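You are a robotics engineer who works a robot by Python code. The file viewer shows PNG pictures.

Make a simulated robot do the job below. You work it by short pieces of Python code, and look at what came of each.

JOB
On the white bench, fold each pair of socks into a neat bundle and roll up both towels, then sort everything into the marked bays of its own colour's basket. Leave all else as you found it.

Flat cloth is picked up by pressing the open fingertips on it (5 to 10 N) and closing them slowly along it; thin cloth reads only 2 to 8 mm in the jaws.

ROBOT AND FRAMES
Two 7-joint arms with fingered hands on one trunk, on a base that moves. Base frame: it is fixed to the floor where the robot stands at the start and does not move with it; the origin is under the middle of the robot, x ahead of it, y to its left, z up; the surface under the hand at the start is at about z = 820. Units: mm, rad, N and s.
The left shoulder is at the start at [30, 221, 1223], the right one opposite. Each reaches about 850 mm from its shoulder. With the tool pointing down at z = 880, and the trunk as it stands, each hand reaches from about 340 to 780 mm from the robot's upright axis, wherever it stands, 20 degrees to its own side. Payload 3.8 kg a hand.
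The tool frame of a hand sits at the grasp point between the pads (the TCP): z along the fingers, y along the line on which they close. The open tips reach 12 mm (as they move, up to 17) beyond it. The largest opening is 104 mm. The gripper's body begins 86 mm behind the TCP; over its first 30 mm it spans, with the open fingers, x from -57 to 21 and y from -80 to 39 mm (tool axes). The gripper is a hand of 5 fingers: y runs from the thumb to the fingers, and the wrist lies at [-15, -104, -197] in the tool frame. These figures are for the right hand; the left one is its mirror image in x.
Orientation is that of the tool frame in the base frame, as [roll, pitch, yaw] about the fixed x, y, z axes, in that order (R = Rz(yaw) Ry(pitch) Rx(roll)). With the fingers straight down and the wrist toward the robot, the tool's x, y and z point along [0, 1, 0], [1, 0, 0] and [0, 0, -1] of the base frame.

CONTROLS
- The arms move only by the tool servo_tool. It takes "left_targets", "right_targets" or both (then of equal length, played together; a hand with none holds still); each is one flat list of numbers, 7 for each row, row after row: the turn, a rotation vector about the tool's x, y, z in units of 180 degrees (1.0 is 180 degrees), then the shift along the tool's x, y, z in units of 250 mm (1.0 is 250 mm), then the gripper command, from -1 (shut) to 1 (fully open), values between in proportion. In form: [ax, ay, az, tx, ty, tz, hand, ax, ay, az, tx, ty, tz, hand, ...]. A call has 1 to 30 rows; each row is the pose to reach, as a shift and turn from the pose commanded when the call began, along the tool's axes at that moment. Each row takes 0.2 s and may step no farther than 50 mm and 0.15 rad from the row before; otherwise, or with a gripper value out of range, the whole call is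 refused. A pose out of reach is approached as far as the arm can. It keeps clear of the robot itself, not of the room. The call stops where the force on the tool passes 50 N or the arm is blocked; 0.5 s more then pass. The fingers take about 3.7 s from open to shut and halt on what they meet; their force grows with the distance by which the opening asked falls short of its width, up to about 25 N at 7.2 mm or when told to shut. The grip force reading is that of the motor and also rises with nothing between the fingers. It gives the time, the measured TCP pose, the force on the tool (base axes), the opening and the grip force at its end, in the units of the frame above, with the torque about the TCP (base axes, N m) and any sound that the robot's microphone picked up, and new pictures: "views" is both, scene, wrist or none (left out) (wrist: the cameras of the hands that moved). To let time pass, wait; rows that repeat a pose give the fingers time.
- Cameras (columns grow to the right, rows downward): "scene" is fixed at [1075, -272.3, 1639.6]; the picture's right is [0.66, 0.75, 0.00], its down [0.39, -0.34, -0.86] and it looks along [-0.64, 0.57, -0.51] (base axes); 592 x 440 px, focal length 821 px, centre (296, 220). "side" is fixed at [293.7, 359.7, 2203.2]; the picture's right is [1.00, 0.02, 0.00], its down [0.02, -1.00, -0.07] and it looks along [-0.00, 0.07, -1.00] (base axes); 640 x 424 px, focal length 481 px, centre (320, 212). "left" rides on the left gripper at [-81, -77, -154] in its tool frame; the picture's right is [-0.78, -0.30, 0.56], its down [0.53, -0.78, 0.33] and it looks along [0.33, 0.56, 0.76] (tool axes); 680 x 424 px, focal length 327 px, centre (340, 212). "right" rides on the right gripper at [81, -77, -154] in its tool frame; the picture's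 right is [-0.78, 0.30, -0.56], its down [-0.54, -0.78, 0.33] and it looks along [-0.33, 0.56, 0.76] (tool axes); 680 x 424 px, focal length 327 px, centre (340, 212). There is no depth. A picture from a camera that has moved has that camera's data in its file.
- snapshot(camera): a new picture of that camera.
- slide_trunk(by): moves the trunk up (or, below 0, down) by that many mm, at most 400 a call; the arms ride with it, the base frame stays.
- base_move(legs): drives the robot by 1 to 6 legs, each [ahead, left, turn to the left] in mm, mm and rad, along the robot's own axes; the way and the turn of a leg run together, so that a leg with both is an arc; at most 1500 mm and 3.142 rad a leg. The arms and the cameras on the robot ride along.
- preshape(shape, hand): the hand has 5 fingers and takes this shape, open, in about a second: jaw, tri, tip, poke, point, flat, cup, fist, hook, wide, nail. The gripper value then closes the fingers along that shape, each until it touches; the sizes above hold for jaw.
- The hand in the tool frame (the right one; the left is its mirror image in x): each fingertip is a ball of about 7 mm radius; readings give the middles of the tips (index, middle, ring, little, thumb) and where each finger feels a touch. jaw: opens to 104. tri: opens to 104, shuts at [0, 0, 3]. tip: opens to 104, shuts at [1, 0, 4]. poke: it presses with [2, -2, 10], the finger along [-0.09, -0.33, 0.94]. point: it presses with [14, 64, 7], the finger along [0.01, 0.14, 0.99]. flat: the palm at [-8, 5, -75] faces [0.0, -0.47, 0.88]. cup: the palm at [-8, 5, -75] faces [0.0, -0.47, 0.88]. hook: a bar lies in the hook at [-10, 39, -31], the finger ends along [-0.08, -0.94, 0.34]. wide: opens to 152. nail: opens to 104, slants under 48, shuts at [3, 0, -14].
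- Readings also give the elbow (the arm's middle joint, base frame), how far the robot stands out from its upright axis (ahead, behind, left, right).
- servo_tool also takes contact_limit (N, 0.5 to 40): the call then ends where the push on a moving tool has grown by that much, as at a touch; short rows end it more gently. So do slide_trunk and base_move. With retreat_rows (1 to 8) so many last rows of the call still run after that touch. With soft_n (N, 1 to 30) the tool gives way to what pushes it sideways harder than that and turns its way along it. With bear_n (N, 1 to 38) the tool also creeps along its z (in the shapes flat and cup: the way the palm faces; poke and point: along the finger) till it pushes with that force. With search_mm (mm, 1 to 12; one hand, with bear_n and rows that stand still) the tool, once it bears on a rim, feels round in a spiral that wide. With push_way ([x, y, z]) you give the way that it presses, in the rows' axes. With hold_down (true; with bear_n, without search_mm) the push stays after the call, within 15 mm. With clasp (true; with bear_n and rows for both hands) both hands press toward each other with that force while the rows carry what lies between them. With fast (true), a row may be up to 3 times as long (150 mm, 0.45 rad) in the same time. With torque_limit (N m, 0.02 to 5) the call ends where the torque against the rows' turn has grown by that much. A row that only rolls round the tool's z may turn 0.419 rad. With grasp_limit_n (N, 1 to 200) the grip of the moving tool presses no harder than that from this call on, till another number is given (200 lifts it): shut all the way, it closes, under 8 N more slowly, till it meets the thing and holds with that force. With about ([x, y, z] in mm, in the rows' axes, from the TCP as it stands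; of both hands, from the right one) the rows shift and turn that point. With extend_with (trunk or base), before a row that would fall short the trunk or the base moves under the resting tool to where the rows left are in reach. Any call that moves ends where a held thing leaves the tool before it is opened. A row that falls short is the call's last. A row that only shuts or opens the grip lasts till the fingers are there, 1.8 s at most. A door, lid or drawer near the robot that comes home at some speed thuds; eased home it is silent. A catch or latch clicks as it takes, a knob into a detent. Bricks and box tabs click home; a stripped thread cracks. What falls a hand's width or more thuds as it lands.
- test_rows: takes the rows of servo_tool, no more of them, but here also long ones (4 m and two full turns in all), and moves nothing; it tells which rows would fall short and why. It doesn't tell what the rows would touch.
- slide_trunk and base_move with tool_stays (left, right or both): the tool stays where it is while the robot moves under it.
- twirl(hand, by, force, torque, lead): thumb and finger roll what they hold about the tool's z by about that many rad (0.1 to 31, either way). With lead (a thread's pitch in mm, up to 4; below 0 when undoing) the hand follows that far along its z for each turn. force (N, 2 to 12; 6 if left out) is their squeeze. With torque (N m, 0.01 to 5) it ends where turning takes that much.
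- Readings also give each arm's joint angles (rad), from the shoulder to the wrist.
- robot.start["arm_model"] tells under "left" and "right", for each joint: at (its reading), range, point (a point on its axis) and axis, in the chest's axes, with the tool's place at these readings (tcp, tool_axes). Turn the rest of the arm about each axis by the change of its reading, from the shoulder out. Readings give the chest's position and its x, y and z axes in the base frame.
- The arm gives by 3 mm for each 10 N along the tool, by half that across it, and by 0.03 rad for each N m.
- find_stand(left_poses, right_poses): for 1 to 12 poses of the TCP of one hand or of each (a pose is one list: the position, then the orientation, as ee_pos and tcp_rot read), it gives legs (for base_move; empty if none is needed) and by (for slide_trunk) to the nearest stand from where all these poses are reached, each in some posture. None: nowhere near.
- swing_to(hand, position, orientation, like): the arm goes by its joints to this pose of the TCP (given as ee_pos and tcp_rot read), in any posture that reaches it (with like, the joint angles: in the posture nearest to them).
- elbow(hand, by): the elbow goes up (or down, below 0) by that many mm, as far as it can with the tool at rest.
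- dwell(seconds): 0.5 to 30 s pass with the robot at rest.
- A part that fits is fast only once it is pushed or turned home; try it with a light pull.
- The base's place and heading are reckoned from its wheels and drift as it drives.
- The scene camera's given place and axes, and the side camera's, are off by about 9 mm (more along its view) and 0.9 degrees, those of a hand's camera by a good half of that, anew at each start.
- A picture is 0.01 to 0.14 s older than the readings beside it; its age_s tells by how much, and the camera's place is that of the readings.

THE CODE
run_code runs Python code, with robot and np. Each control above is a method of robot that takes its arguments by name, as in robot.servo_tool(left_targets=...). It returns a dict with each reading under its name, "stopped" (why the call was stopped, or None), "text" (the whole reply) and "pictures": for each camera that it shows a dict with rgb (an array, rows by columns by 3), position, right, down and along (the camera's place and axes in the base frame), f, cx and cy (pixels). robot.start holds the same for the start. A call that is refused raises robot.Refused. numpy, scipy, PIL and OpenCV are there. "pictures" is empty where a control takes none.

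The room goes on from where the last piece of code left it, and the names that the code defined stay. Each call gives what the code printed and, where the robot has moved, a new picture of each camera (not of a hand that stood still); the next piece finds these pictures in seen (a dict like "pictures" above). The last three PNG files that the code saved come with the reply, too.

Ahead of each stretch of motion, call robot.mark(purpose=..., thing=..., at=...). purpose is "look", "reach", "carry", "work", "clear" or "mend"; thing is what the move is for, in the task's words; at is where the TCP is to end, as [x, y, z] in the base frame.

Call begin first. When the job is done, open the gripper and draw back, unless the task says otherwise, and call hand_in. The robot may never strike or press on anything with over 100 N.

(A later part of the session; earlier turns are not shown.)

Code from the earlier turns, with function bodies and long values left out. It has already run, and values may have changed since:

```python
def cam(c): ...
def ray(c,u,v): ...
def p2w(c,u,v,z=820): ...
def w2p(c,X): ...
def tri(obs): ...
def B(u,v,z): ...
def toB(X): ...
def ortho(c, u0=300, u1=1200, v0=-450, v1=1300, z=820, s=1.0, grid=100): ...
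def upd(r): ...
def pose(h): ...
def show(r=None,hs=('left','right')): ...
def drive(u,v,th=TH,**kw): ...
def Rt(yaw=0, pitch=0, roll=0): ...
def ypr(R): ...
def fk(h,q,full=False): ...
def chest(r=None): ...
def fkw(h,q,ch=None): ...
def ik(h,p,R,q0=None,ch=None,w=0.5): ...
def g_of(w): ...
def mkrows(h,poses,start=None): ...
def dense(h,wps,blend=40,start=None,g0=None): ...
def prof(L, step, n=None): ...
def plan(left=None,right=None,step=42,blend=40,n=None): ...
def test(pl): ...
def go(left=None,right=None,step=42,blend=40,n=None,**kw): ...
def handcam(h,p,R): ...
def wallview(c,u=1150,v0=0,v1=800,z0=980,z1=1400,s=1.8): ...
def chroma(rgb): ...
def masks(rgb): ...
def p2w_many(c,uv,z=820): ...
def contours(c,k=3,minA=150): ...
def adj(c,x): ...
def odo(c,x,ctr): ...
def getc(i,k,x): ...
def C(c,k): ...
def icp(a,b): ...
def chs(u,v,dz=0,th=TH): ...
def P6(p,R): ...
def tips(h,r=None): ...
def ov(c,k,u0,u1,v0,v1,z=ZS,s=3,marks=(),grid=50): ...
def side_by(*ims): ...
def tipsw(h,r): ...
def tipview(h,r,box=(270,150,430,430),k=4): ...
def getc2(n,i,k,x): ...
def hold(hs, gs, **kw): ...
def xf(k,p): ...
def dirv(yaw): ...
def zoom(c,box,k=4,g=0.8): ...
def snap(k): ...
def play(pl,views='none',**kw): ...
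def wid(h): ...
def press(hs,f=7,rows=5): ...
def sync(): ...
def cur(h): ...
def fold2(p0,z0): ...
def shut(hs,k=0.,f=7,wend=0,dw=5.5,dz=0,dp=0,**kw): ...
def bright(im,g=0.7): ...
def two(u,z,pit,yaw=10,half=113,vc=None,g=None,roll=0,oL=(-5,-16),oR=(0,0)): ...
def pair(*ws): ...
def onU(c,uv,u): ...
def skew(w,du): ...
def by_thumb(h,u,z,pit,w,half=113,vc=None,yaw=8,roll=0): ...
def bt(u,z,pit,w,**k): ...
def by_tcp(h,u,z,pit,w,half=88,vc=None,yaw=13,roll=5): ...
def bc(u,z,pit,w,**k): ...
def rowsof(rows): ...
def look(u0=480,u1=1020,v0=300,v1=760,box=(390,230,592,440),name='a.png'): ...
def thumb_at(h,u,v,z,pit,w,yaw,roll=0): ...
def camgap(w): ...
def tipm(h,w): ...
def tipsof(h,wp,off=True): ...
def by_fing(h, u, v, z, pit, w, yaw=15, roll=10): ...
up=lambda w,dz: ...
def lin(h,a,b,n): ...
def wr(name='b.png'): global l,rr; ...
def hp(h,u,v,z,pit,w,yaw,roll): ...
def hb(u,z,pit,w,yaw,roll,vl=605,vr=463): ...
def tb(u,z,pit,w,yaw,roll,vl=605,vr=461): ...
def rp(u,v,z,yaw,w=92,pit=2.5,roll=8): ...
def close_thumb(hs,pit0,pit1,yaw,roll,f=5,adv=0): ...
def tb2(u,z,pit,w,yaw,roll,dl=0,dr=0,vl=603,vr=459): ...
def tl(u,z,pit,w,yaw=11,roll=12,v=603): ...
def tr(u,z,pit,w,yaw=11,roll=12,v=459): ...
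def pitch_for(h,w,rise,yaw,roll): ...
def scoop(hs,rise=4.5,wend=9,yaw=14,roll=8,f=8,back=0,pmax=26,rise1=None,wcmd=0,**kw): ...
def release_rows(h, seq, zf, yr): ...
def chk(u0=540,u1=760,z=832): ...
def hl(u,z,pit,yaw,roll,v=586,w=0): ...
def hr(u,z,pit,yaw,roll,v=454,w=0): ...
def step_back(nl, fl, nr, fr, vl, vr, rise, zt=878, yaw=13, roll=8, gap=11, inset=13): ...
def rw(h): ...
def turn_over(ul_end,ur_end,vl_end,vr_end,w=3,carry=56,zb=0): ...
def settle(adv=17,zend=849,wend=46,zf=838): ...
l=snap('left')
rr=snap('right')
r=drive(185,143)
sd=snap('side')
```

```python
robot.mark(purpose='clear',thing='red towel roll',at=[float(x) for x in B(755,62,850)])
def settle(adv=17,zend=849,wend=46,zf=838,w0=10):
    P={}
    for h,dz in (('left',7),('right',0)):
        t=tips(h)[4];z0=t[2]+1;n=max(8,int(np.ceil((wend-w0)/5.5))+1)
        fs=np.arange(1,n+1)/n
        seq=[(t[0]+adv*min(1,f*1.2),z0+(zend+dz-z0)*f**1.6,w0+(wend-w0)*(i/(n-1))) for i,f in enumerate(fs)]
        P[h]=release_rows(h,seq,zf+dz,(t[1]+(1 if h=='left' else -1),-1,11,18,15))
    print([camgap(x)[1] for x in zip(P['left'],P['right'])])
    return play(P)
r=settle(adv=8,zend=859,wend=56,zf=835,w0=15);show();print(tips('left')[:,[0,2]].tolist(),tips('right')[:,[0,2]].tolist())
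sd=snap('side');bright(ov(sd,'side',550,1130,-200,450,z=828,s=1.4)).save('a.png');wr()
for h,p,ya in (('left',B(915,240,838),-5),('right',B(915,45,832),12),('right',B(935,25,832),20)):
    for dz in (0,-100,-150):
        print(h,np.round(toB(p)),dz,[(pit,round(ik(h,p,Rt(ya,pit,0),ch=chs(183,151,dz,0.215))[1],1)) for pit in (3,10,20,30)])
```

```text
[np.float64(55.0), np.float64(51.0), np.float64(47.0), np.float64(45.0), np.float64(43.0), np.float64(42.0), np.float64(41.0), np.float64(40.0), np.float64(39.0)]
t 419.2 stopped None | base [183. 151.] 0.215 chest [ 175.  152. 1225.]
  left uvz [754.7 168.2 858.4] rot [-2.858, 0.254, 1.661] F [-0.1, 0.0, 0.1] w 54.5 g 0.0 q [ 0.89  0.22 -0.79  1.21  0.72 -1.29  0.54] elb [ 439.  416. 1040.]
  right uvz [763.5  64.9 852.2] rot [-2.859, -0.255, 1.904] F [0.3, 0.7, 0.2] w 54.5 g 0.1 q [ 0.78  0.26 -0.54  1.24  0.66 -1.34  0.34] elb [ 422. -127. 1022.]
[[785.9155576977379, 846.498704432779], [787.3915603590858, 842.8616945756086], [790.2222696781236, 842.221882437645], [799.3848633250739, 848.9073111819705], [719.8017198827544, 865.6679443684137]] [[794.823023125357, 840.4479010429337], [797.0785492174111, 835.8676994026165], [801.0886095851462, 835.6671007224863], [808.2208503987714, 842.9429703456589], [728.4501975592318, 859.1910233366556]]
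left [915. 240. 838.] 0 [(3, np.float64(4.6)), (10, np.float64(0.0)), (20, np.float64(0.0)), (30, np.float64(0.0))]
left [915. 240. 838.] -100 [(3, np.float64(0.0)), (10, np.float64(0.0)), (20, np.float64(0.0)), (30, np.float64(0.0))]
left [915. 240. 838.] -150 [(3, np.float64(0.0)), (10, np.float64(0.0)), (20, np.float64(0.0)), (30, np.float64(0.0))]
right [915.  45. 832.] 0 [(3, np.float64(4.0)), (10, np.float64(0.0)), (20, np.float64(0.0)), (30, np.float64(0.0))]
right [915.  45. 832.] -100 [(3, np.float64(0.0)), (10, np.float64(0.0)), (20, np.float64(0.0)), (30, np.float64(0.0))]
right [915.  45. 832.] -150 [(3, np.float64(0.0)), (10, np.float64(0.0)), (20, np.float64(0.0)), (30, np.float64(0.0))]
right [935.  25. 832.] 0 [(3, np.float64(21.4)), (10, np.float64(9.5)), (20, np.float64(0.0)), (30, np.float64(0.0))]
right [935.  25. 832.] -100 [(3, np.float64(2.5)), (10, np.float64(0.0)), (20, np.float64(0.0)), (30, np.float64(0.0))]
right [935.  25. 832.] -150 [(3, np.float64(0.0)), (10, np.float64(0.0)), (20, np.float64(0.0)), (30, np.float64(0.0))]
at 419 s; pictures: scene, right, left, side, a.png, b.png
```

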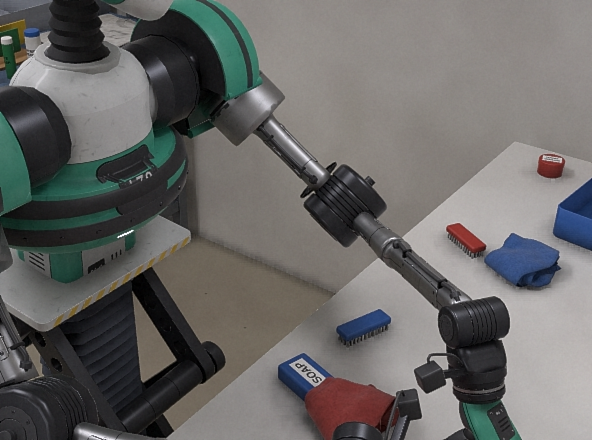

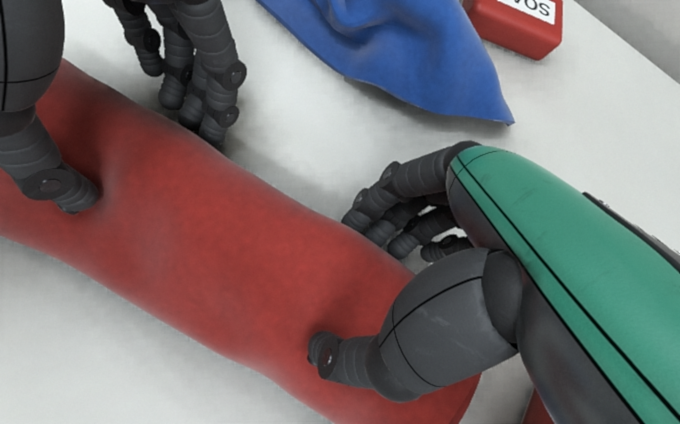

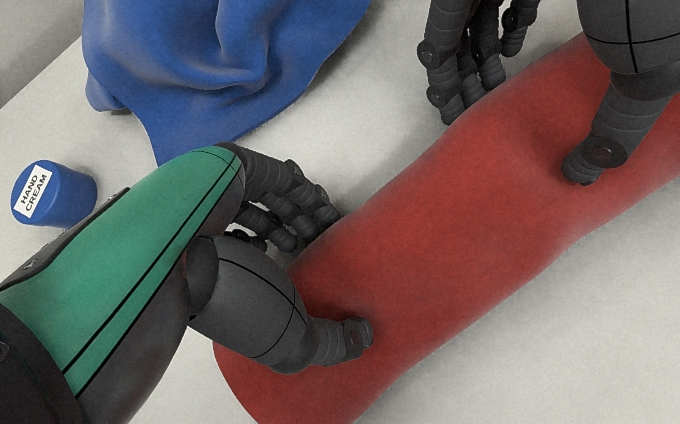

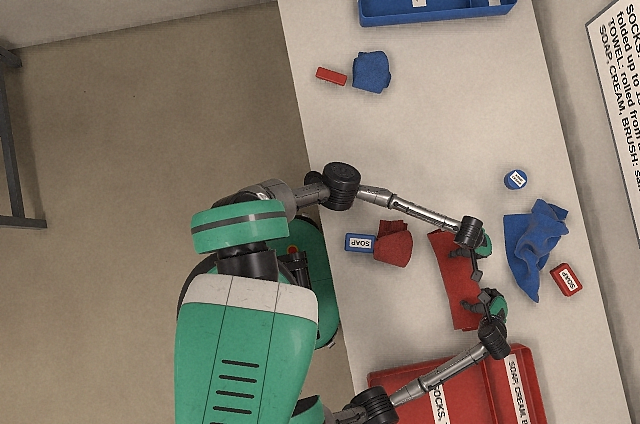

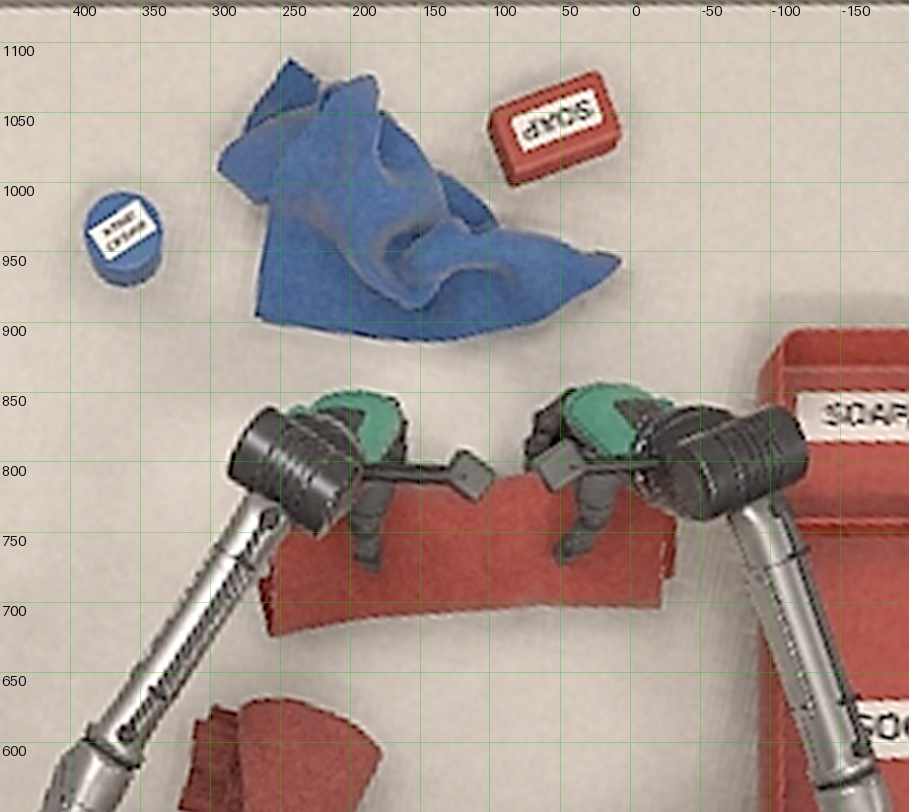

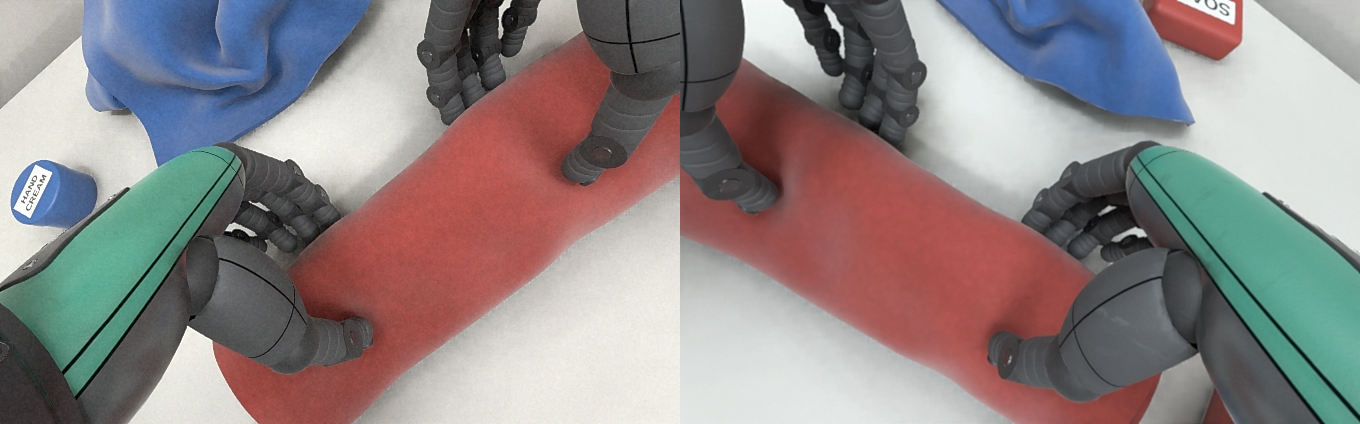

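```python
sync()
robot.mark(purpose='reach',thing='blue towel corners',at=[float(x) for x in B(890,35,885)])
Lw=[hl(768,878,-13,11,15,171,58),hl(790,912,-5,11,12,190,54),hl(850,905,8,8,5,225,42),hl(885,884,13,6,2,234,38)]
Rw=[hr(777,872,-13,11,15,63,58),hr(799,906,-5,13,12,52,54),hr(855,900,8,14,5,38,42),hr(892,880,13,15,2,33,38)]
pl=plan(left=Lw,right=Rw,step=34,blend=14);print([camgap(x)[1] for x in zip(pl['left'],pl['right'])])
t=test(pl)
if 'every row' in t['text']:
    r=play(pl);show()
    sd=snap('side');bright(ov(sd,'side',550,1130,-200,450,z=828,s=1.4)).save('a.png');wr()
    side_by(bright(ov(rr,'right',840,1060,-30,300,z=826,s=2.2)),bright(ov(l,'left',840,1060,-30,300,z=832,s=2.2))).save('c.png')
```

```text
[np.float64(45.0), np.float64(57.0), np.float64(70.0), np.float64(78.0), np.float64(85.0), np.float64(92.0), np.float64(93.0), np.float64(93.0)]
TEST 8 rows: every row is in reach
left fingertips at the last pose, as now bent (base frame): [[852.0, 411.0, 889.0], [850.0, 428.0, 889.0], [848.0, 444.0, 892.0], [846.0, 459.0, 904.0], [782.0, 409.0, 874.0]]
right fingertips at the last pose, as now bent (base frame): [[893.0, 239.0, 884.0], [901.0, 224.0, 884.0], [909.0, 208.0, 887.0], [915.0, 195.0, 899.0], [835.0, 201.0, 869.0]]
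t 421.3 stopped None | base [183. 151.] 0.215 chest [ 175.  152. 1225.]
  left uvz [884.3 233.7 885.7] rot [2.913, 0.034, 1.671] F [0.2, 0.2, 0.0] w 38.4 g 0.0 q [ 0.94  0.23 -0.81  1.07  0.32 -0.85  0.58] elb [ 449.  421. 1053.]
  right uvz [890.8  32.2 880.6] rot [2.911, -0.031, 2.046] F [0.2, 0.4, 0.1] w 39.6 g 0.1 q [ 0.87  0.24 -0.56  1.04  0.49 -0.8   0.11] elb [ 439. -122. 1040.]
at 421 s; pictures: scene, right, left, side, a.png, b.png, c.png
```

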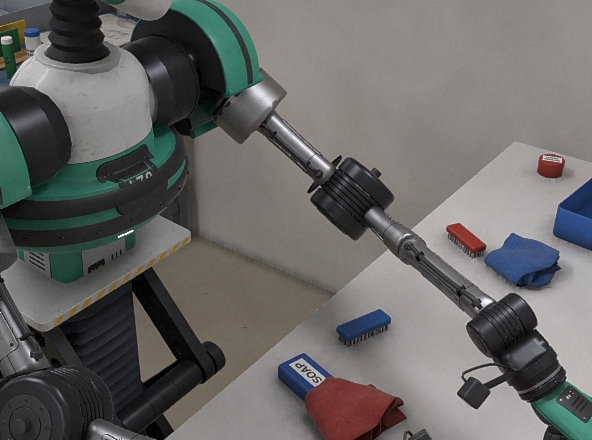

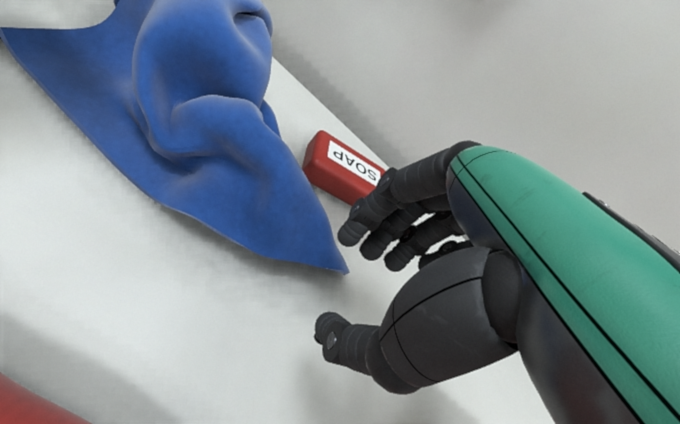

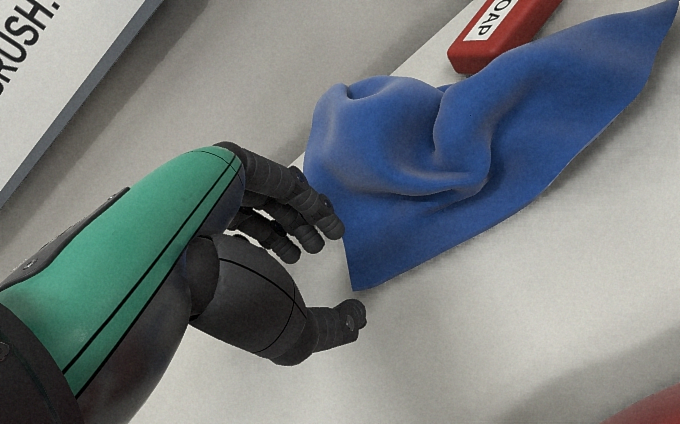

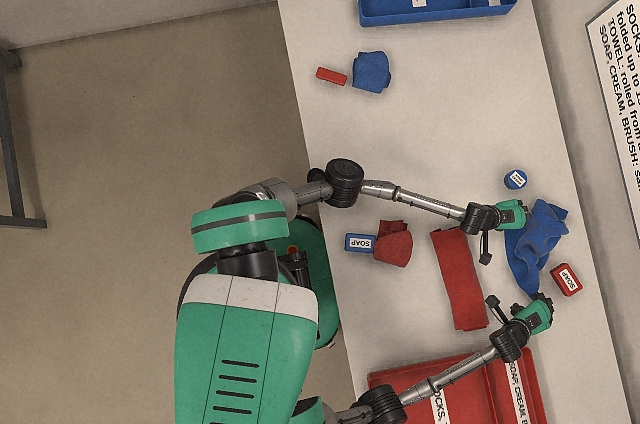

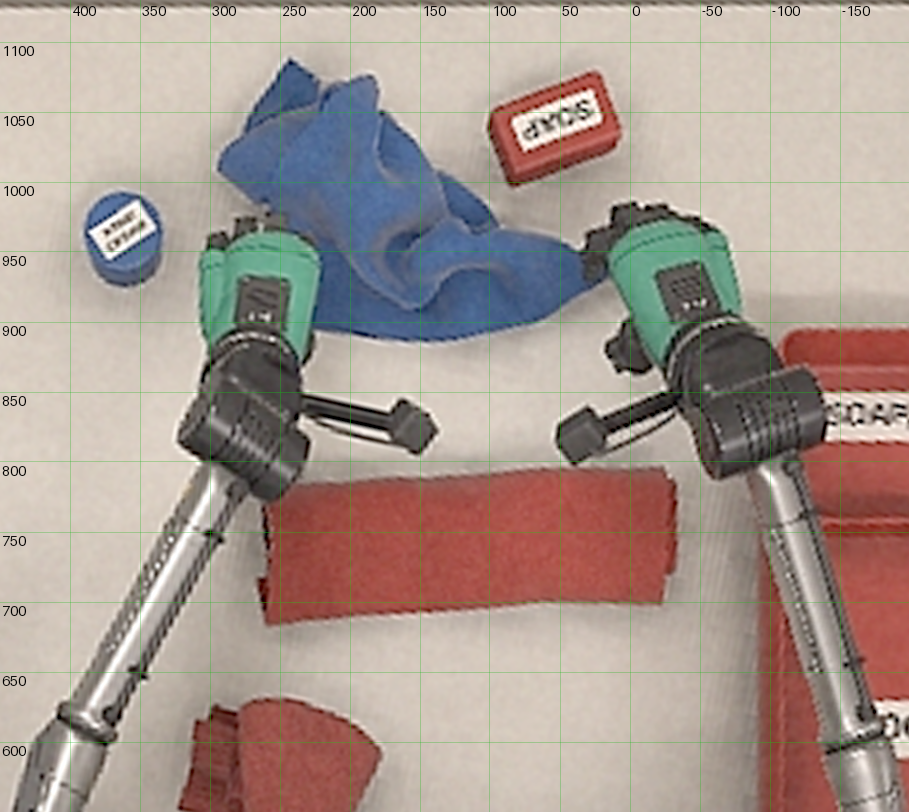

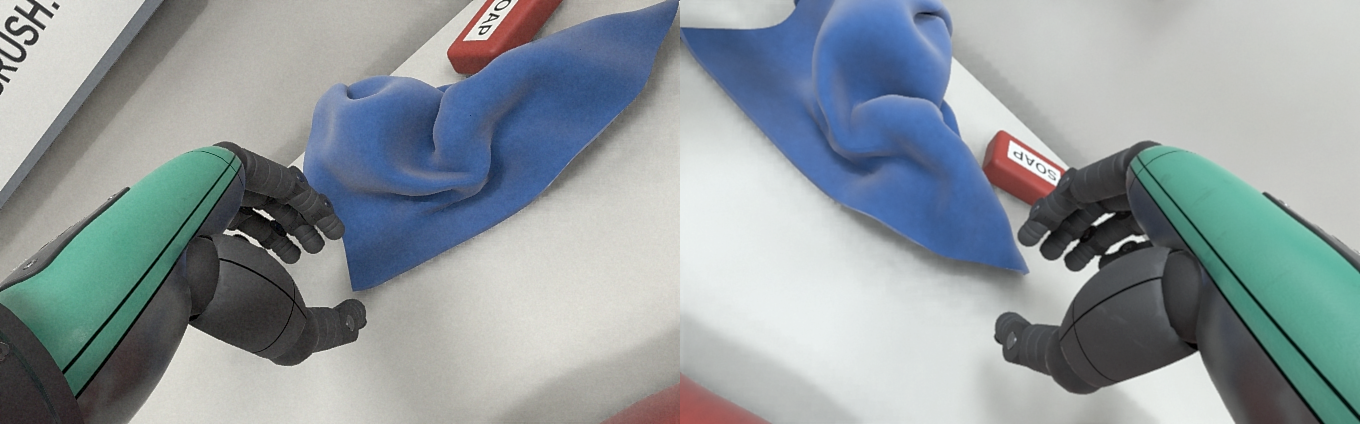

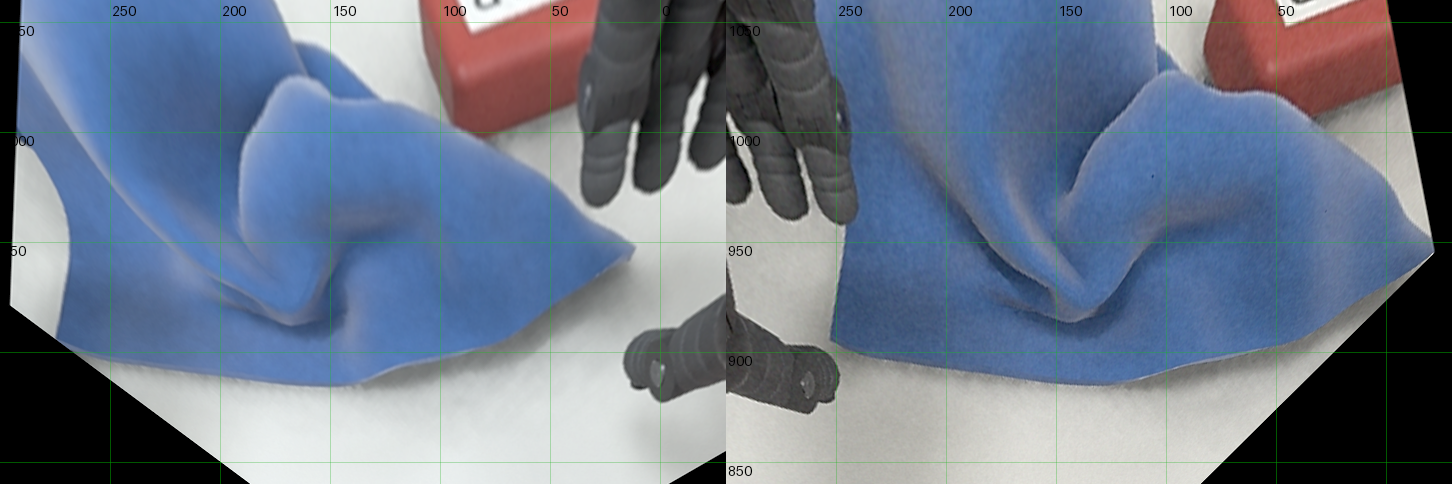

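```python
cl,cr,cd=C(l,'left'),C(rr,'right'),C(sd,'side')
side_by(bright(zoom(rr,(120,120,400,320),3)),bright(zoom(l,(440,0,680,220),3))).save('b.png')
# own-frame positions for several heights
for z in (824,835,845):
    print(z,'R corner',np.round(toB(p2w(cr,347,272,z))),'R kink',np.round(toB(p2w(cr,255,255,z))),'R kink2',np.round(toB(p2w(cr,160,203,z))),'Lcorner in R',np.round(toB(p2w(cr,1,30,z))),'soap',np.round(toB(p2w(cr,312,187,z))))
for z in (830,841,851):
    print(z,'L corner',np.round(toB(p2w(cl,353,291,z))),'kink',np.round(toB(p2w(cl,643,90,z))),'kink2',np.round(toB(p2w(cl,540,195,z))),'Rcorner',np.round(toB(p2w(cl,679,0,z))))
```

```text
824 R corner [948.  12. 824.] R kink [904.  76. 824.] R kink2 [887. 138. 824.] Lcorner in R [907. 275. 824.] soap [997.  78. 824.]
835 R corner [938.  17. 835.] R kink [896.  76. 835.] R kink2 [880. 135. 835.] Lcorner in R [898. 263. 835.] soap [983.  78. 835.]
845 R corner [928.  20. 845.] R kink [888.  76. 845.] R kink2 [874. 132. 845.] Lcorner in R [891. 253. 845.] soap [971.  78. 845.]
830 L corner [907. 254. 830.] kink [907.  38. 830.] kink2 [887. 119. 830.] Rcorner [948. -24. 830.]
841 L corner [899. 249. 841.] kink [899.  46. 841.] kink2 [880. 122. 841.] Rcorner [937. -13. 841.]
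851 L corner [892. 244. 851.] kink [892.  53. 851.] kink2 [874. 124. 851.] Rcorner [928.  -2. 851.]
at 421 s; pictures: b.png
```

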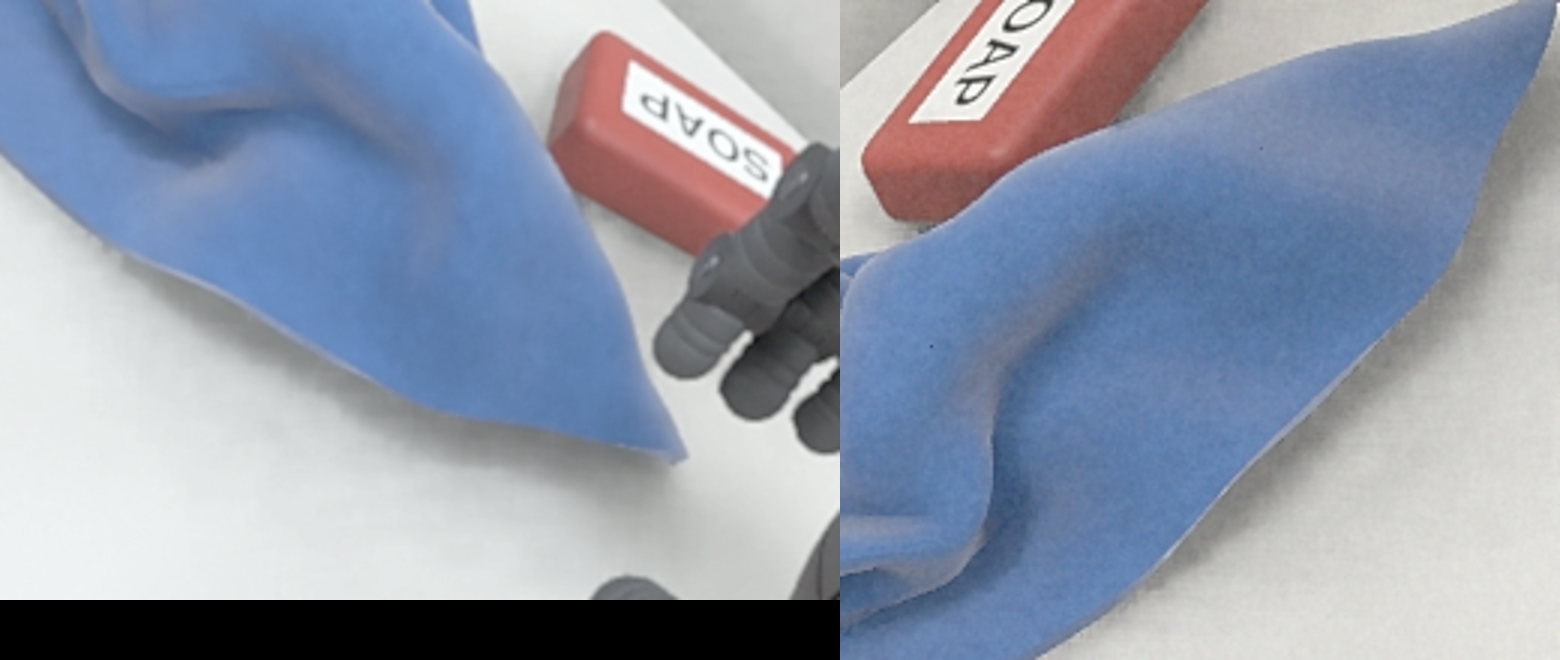

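```python
def th(h,u,v,z,pit,w,yaw,roll=0):
    # by thumb tip, in the hand's own frame; yaw and roll + = inward / outward lean
    s=1 if h=='left' else -1;R=Rt(-s*yaw,pit,-s*roll);M=toB(tipm(h,max(w,6))@R.T)
    return (B(u,v,z)-B(*M[4]),R,g_of(w))
E=np.array([912,52.]);nn=np.array([0.85,0.53])
Rw=[th('right',*(E-16*nn),852,24,38,23,3),th('right',*(E-11*nn),830,27,38,26,3)]
Lw=[th('left',899,227,858,12,40,3,2),th('left',900,227,838,12,40,3,2)]
pl=plan(left=Lw,right=Rw,step=24,blend=10)
robot.mark(purpose='reach',thing='blue towel corners',at=[float(x) for x in Rw[-1][0]])
t=test(pl)
if 'every row' in t['text']:
    r=play(pl);show();print(tips('left'),tips('right'));wr()
    side_by(bright(ov(rr,'right',840,1060,-30,300,z=836,s=2.2)),bright(ov(l,'left',840,1060,-30,300,z=832,s=2.2))).save('c.png')
```

```text
TEST 6 rows: every row is in reach
left fingertips at the last pose, as now bent (base frame): [[887.0, 412.0, 848.0], [884.0, 429.0, 847.0], [882.0, 446.0, 851.0], [879.0, 460.0, 862.0], [835.0, 410.0, 837.0]]
right fingertips at the last pose, as now bent (base frame): [[907.0, 268.0, 852.0], [918.0, 254.0, 852.0], [928.0, 241.0, 855.0], [935.0, 227.0, 866.0], [874.0, 234.0, 829.0]]
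t 422.9 stopped None | base [183. 151.] 0.215 chest [ 175.  152. 1225.]
  left uvz [927.1 225.5 845.6] rot [2.93, 0.034, 1.719] F [-0.1, 0.0, -0.1] w 40.2 g 0.1 q [ 1.13 -0.03 -0.8   0.44  0.33 -0.57  0.51] elb [ 478.  344. 1099.]
  right uvz [923.8  55.7 843.8] rot [2.675, -0.047, 2.256] F [0.6, 0.2, -0.4] w 39.8 g 0.0 q [ 0.94  0.13 -0.52  0.6   1.25 -0.42 -0.82] elb [ 456.  -90. 1055.]
[[953.92175103 218.45633392 846.6208255 ]
 [954.83693598 234.04453208 846.7955101 ]
 [956.87495418 252.0885011  850.46997113]
 [956.54438563 266.75080924 862.39756286]
 [899.98895728 227.16946141 836.69735996]] [[943.85965885  72.25993725 852.14817308]
 [950.31057383  56.69026681 851.66748783]
 [957.9950549   40.74904808 855.31115303]
 [962.04216512  26.75284396 865.55454939]
 [903.63293569  45.70691016 828.74972238]]
at 423 s; pictures: scene, right, left, side, b.png, c.png
```

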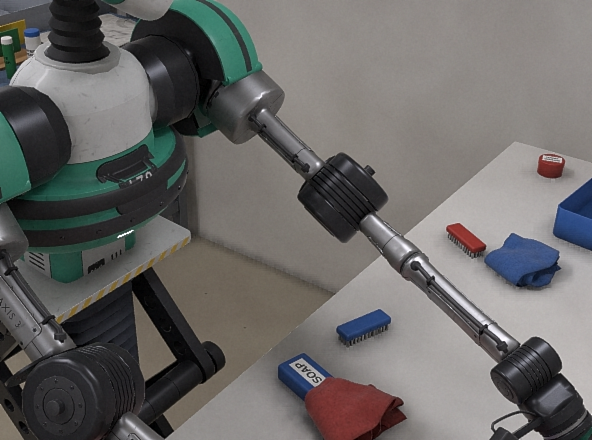

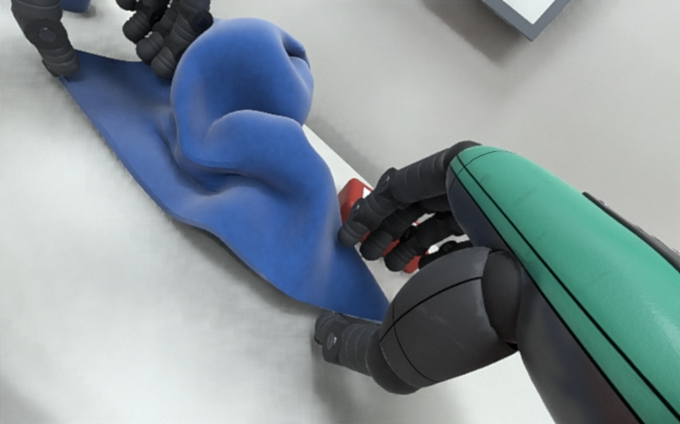

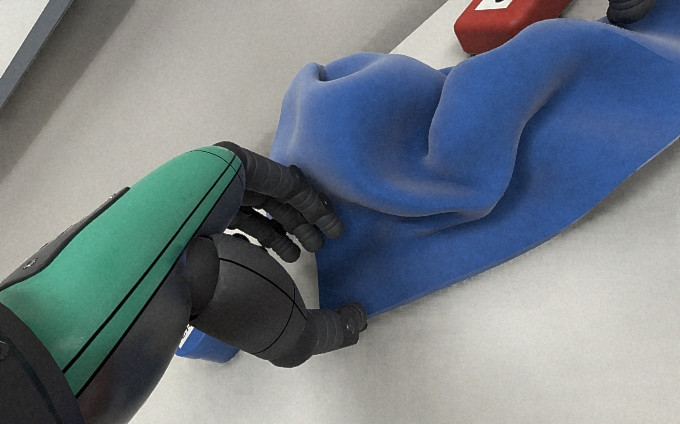

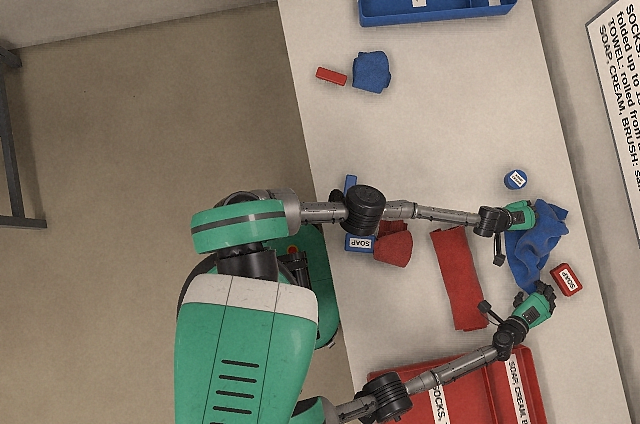

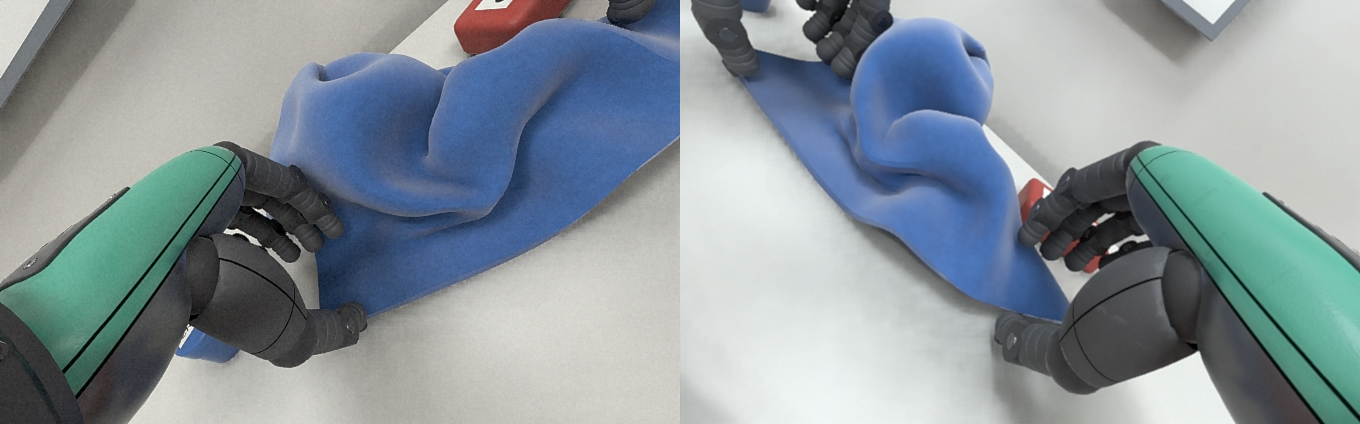

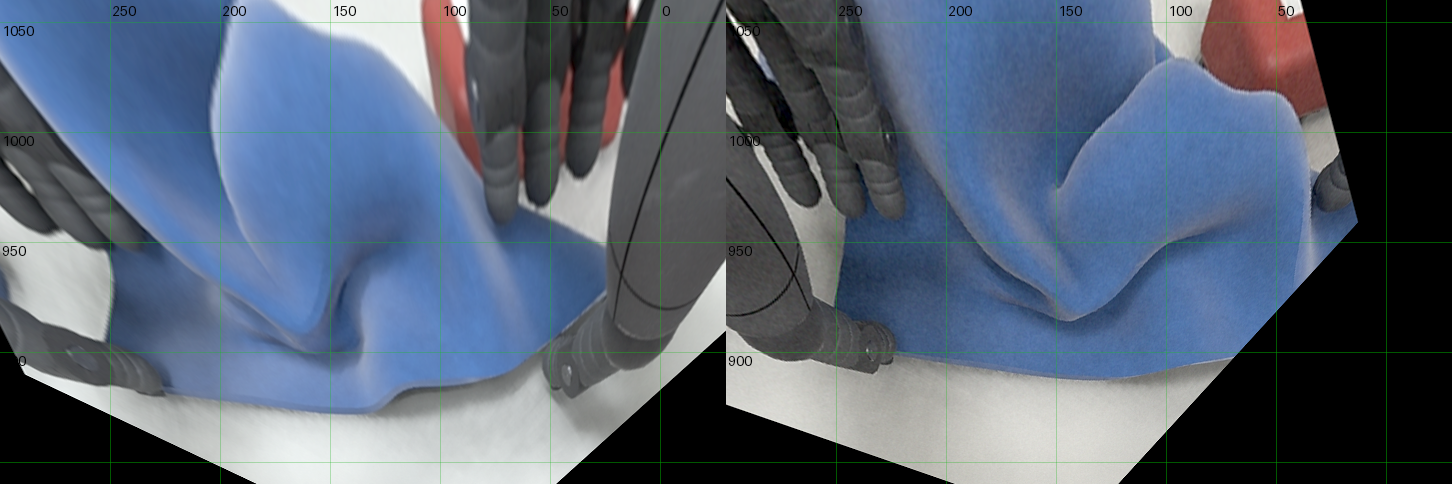

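```python
seqR=[(-5,829,34,30),(2,829,29,33),(8,830,24,35),(12,835,19,35),(15,840,14,34),(17,844,8,32),(18,846,2,30),(18,846,0,30)]
r=play({'right':[th('right',*(E+d*nn),z,p,w,26,3) for d,z,w,p in seqR]});show();print(tips('right'))
wr()
```

```text
t 425.6 stopped None | base [183. 151.] 0.215 chest [ 175.  152. 1225.]
  left uvz [927.  225.4 845.8] rot [2.929, 0.032, 1.719] F [0.1, -0.3, -0.1] w 40.2 g 0.1 q [ 1.13 -0.03 -0.81  0.44  0.33 -0.57  0.51] elb [ 478.  344. 1098.]
  right uvz [934.7  65.4 853.6] rot [2.614, -0.048, 2.266] F [0.1, 0.2, -0.2] w 0.0 g 24.4 q [ 0.98  0.07 -0.44  0.5   1.4  -0.39 -1.06] elb [ 462.  -77. 1064.]
[[935.28175599  72.37591825 851.92801041]
 [942.20032159  57.12257575 849.84979179]
 [948.37211821  41.42128964 850.85405312]
 [951.23369537  24.86352968 862.5848656 ]
 [932.87712511  63.52080434 847.83964792]]
at 427 s; pictures: scene, right, side, b.png
```

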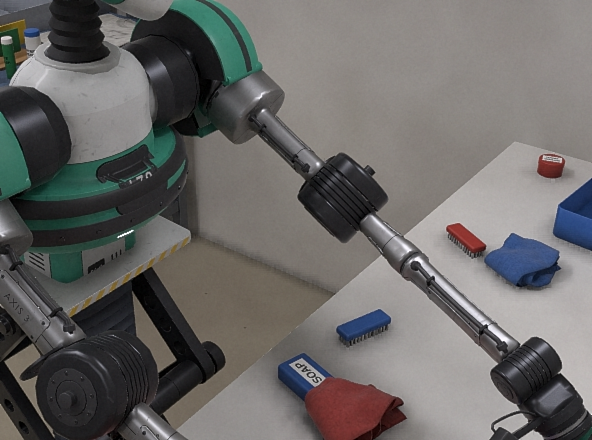

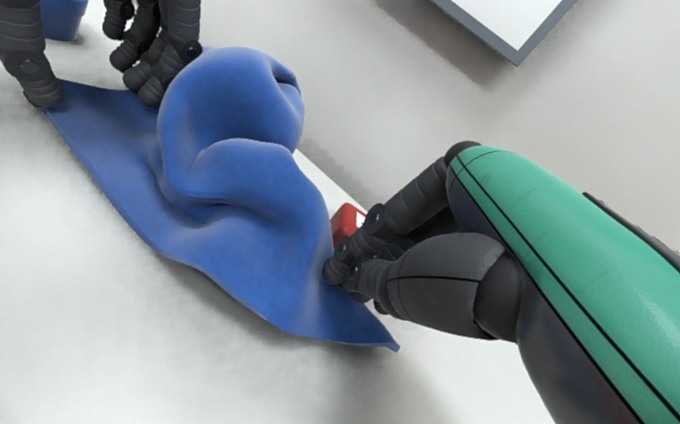

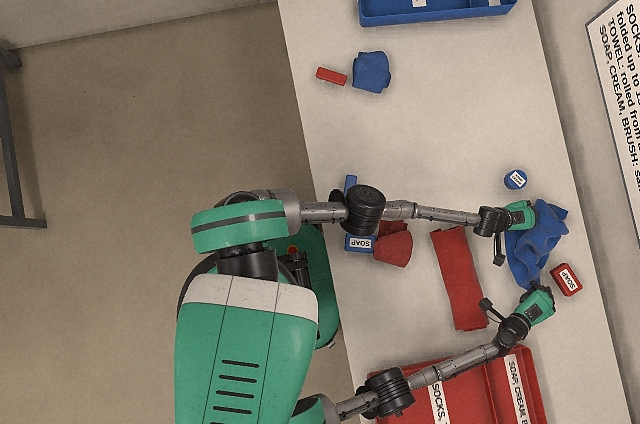

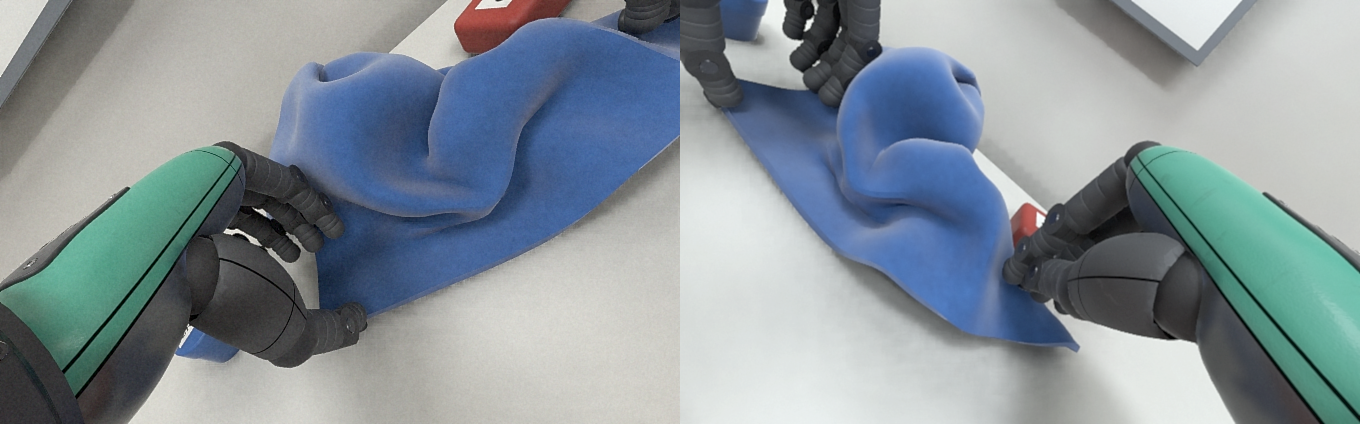

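```python
cr=C(rr,'right')
for z in (824,830,836):
    print(z,[np.round(toB(p2w(cr,*px,z))[:2]).tolist() for px in [(398,349),(370,346),(335,342),(290,333),(245,300),(200,268),(385,330),(365,305)]])
bright(zoom(rr,(200,220,440,400),5)).save('b.png')
```

```text
824 [[963.0, 10.0], [945.0, 27.0], [926.0, 46.0], [907.0, 68.0], [901.0, 95.0], [895.0, 121.0], [969.0, 22.0], [974.0, 42.0]]
830 [[954.0, 13.0], [937.0, 30.0], [919.0, 48.0], [901.0, 68.0], [895.0, 94.0], [889.0, 119.0], [960.0, 25.0], [964.0, 44.0]]
836 [[945.0, 16.0], [929.0, 32.0], [911.0, 49.0], [894.0, 68.0], [889.0, 93.0], [884.0, 116.0], [950.0, 27.0], [955.0, 45.0]]
at 427 s; pictures: b.png
```

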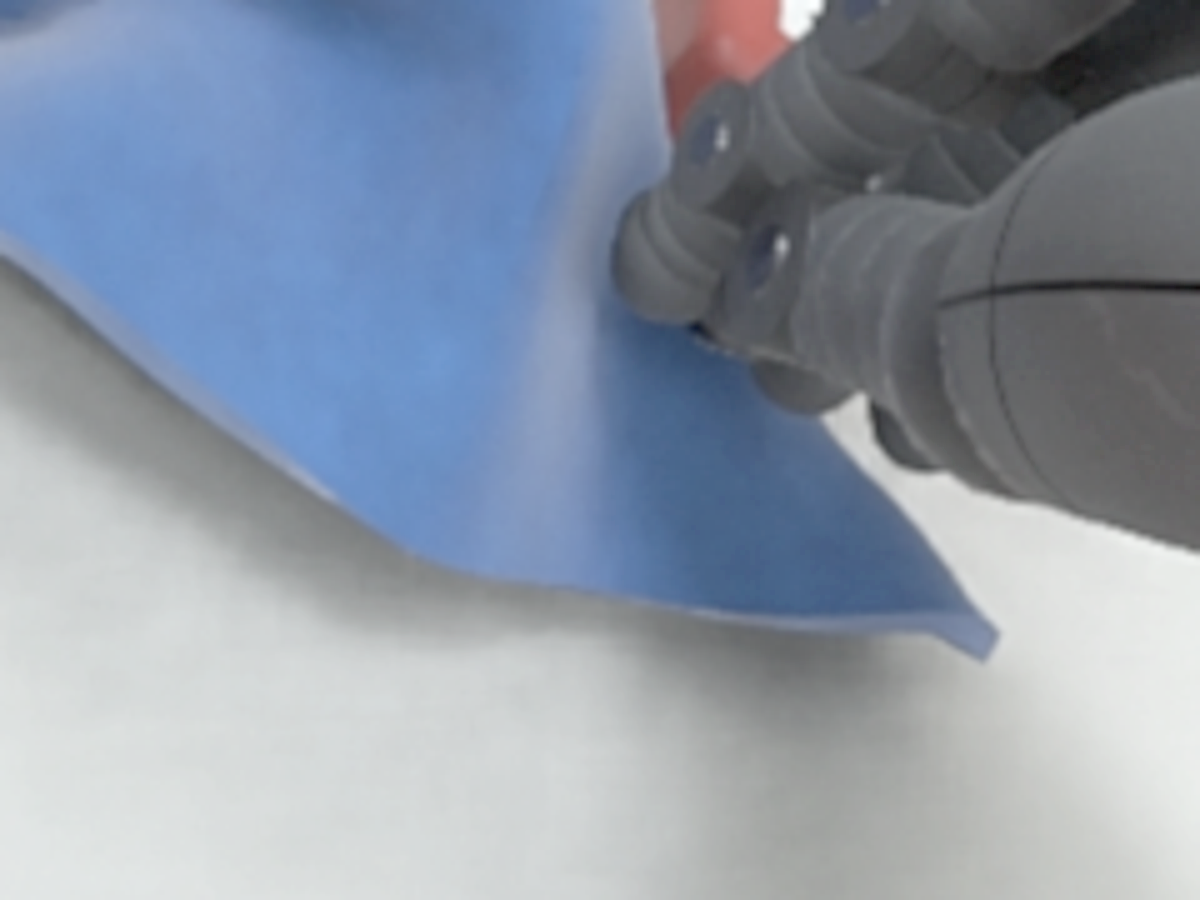

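```python
robot.mark(purpose='reach',thing='blue towel edge: draw it nearer',at=[float(x) for x in B(890,45,838)])
Rw=[th('right',924,55,850,29,12,26,3),th('right',920,52,840,28,16,26,3),th('right',920,52,832,28,16,26,3)]
r=go(right=Rw,left=[th('left',901,227,835.5,12,40,3,2)],step=12,blend=5)
r=press(('left','right'),f=4,rows=2);show();tL,tR=tips('left')[4],tips('right')[4];print(tL,tR)
Lw=[th('left',tL[0]-44,227,tL[2],4.5,40,3,2)]
Rw=[th('right',tR[0]-50,tR[1]-6,tR[2],16,30,26,3)]
r=go(left=Lw,right=Rw,step=14,bear_n=4);show();print(tips('left'),tips('right'))
wr()
side_by(bright(ov(rr,'right',800,1020,-30,300,z=827,s=2.2)),bright(ov(l,'left',800,1020,-30,300,z=832,s=2.2))).save('c.png')
```

```text
TXT ['right hand out of reach, approached as far as the arm can: row 1 (row 1: the arm is stretched; short by 0.0 mm and 0.0 rad)']
t 432.2 stopped None | base [183. 151.] 0.215 chest [ 174.  152. 1225.]
  left uvz [928.5 226.  840.7] rot [2.932, 0.037, 1.72] F [0.8, 0.5, 2.5] w 40.7 g 0.2 q [ 1.19 -0.1  -0.78  0.24  0.38 -0.48  0.44] elb [ 483.  323. 1118.]
  right uvz [933.9  60.9 835.5] rot [2.647, -0.04, 2.254] F [0.0, -0.7, 2.6] w 15.4 g 0.1 q [ 1.06  0.01 -0.36  0.29  1.5  -0.39 -1.28] elb [ 474.  -61. 1085.]
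[901.45619338 228.00513486 831.22960534] [922.83600347  56.52191314 825.86716089]
t 434.0 stopped None | base [183. 151.] 0.215 chest [ 174.  152. 1225.]
  left uvz [886.4 224.3 838.4] rot [3.059, 0.04, 1.728] F [1.6, 0.2, 5.6] w 40.7 g 0.0 q [ 1.02  0.07 -0.79  0.73  0.35 -0.83  0.52] elb [ 465.  372. 1071.]
  right uvz [895.7  62.  834. ] rot [2.864, -0.055, 2.25] F [3.4, 1.9, 9.1] w 32.9 g 0.1 q [ 0.95  0.18 -0.67  0.73  0.95 -0.57 -0.36] elb [ 454. -102. 1055.]
[[913.22517665 217.41561196 835.94575068]
 [914.09109943 233.00738996 836.02721615]
 [916.5107871  251.0557997  839.43896316]
 [917.65759368 265.70312789 851.33436611]
 [858.39813565 226.28578438 832.43781445]] [[912.73277147  77.25802448 836.45384468]
 [920.66856658  62.12132229 835.78795958]
 [928.1581412   47.77901591 838.59767839]
 [933.55808755  33.10579457 849.61616989]
 [875.16878103  53.15675153 825.61662804]]
at 434 s; pictures: scene, right, left, side, b.png, c.png
```

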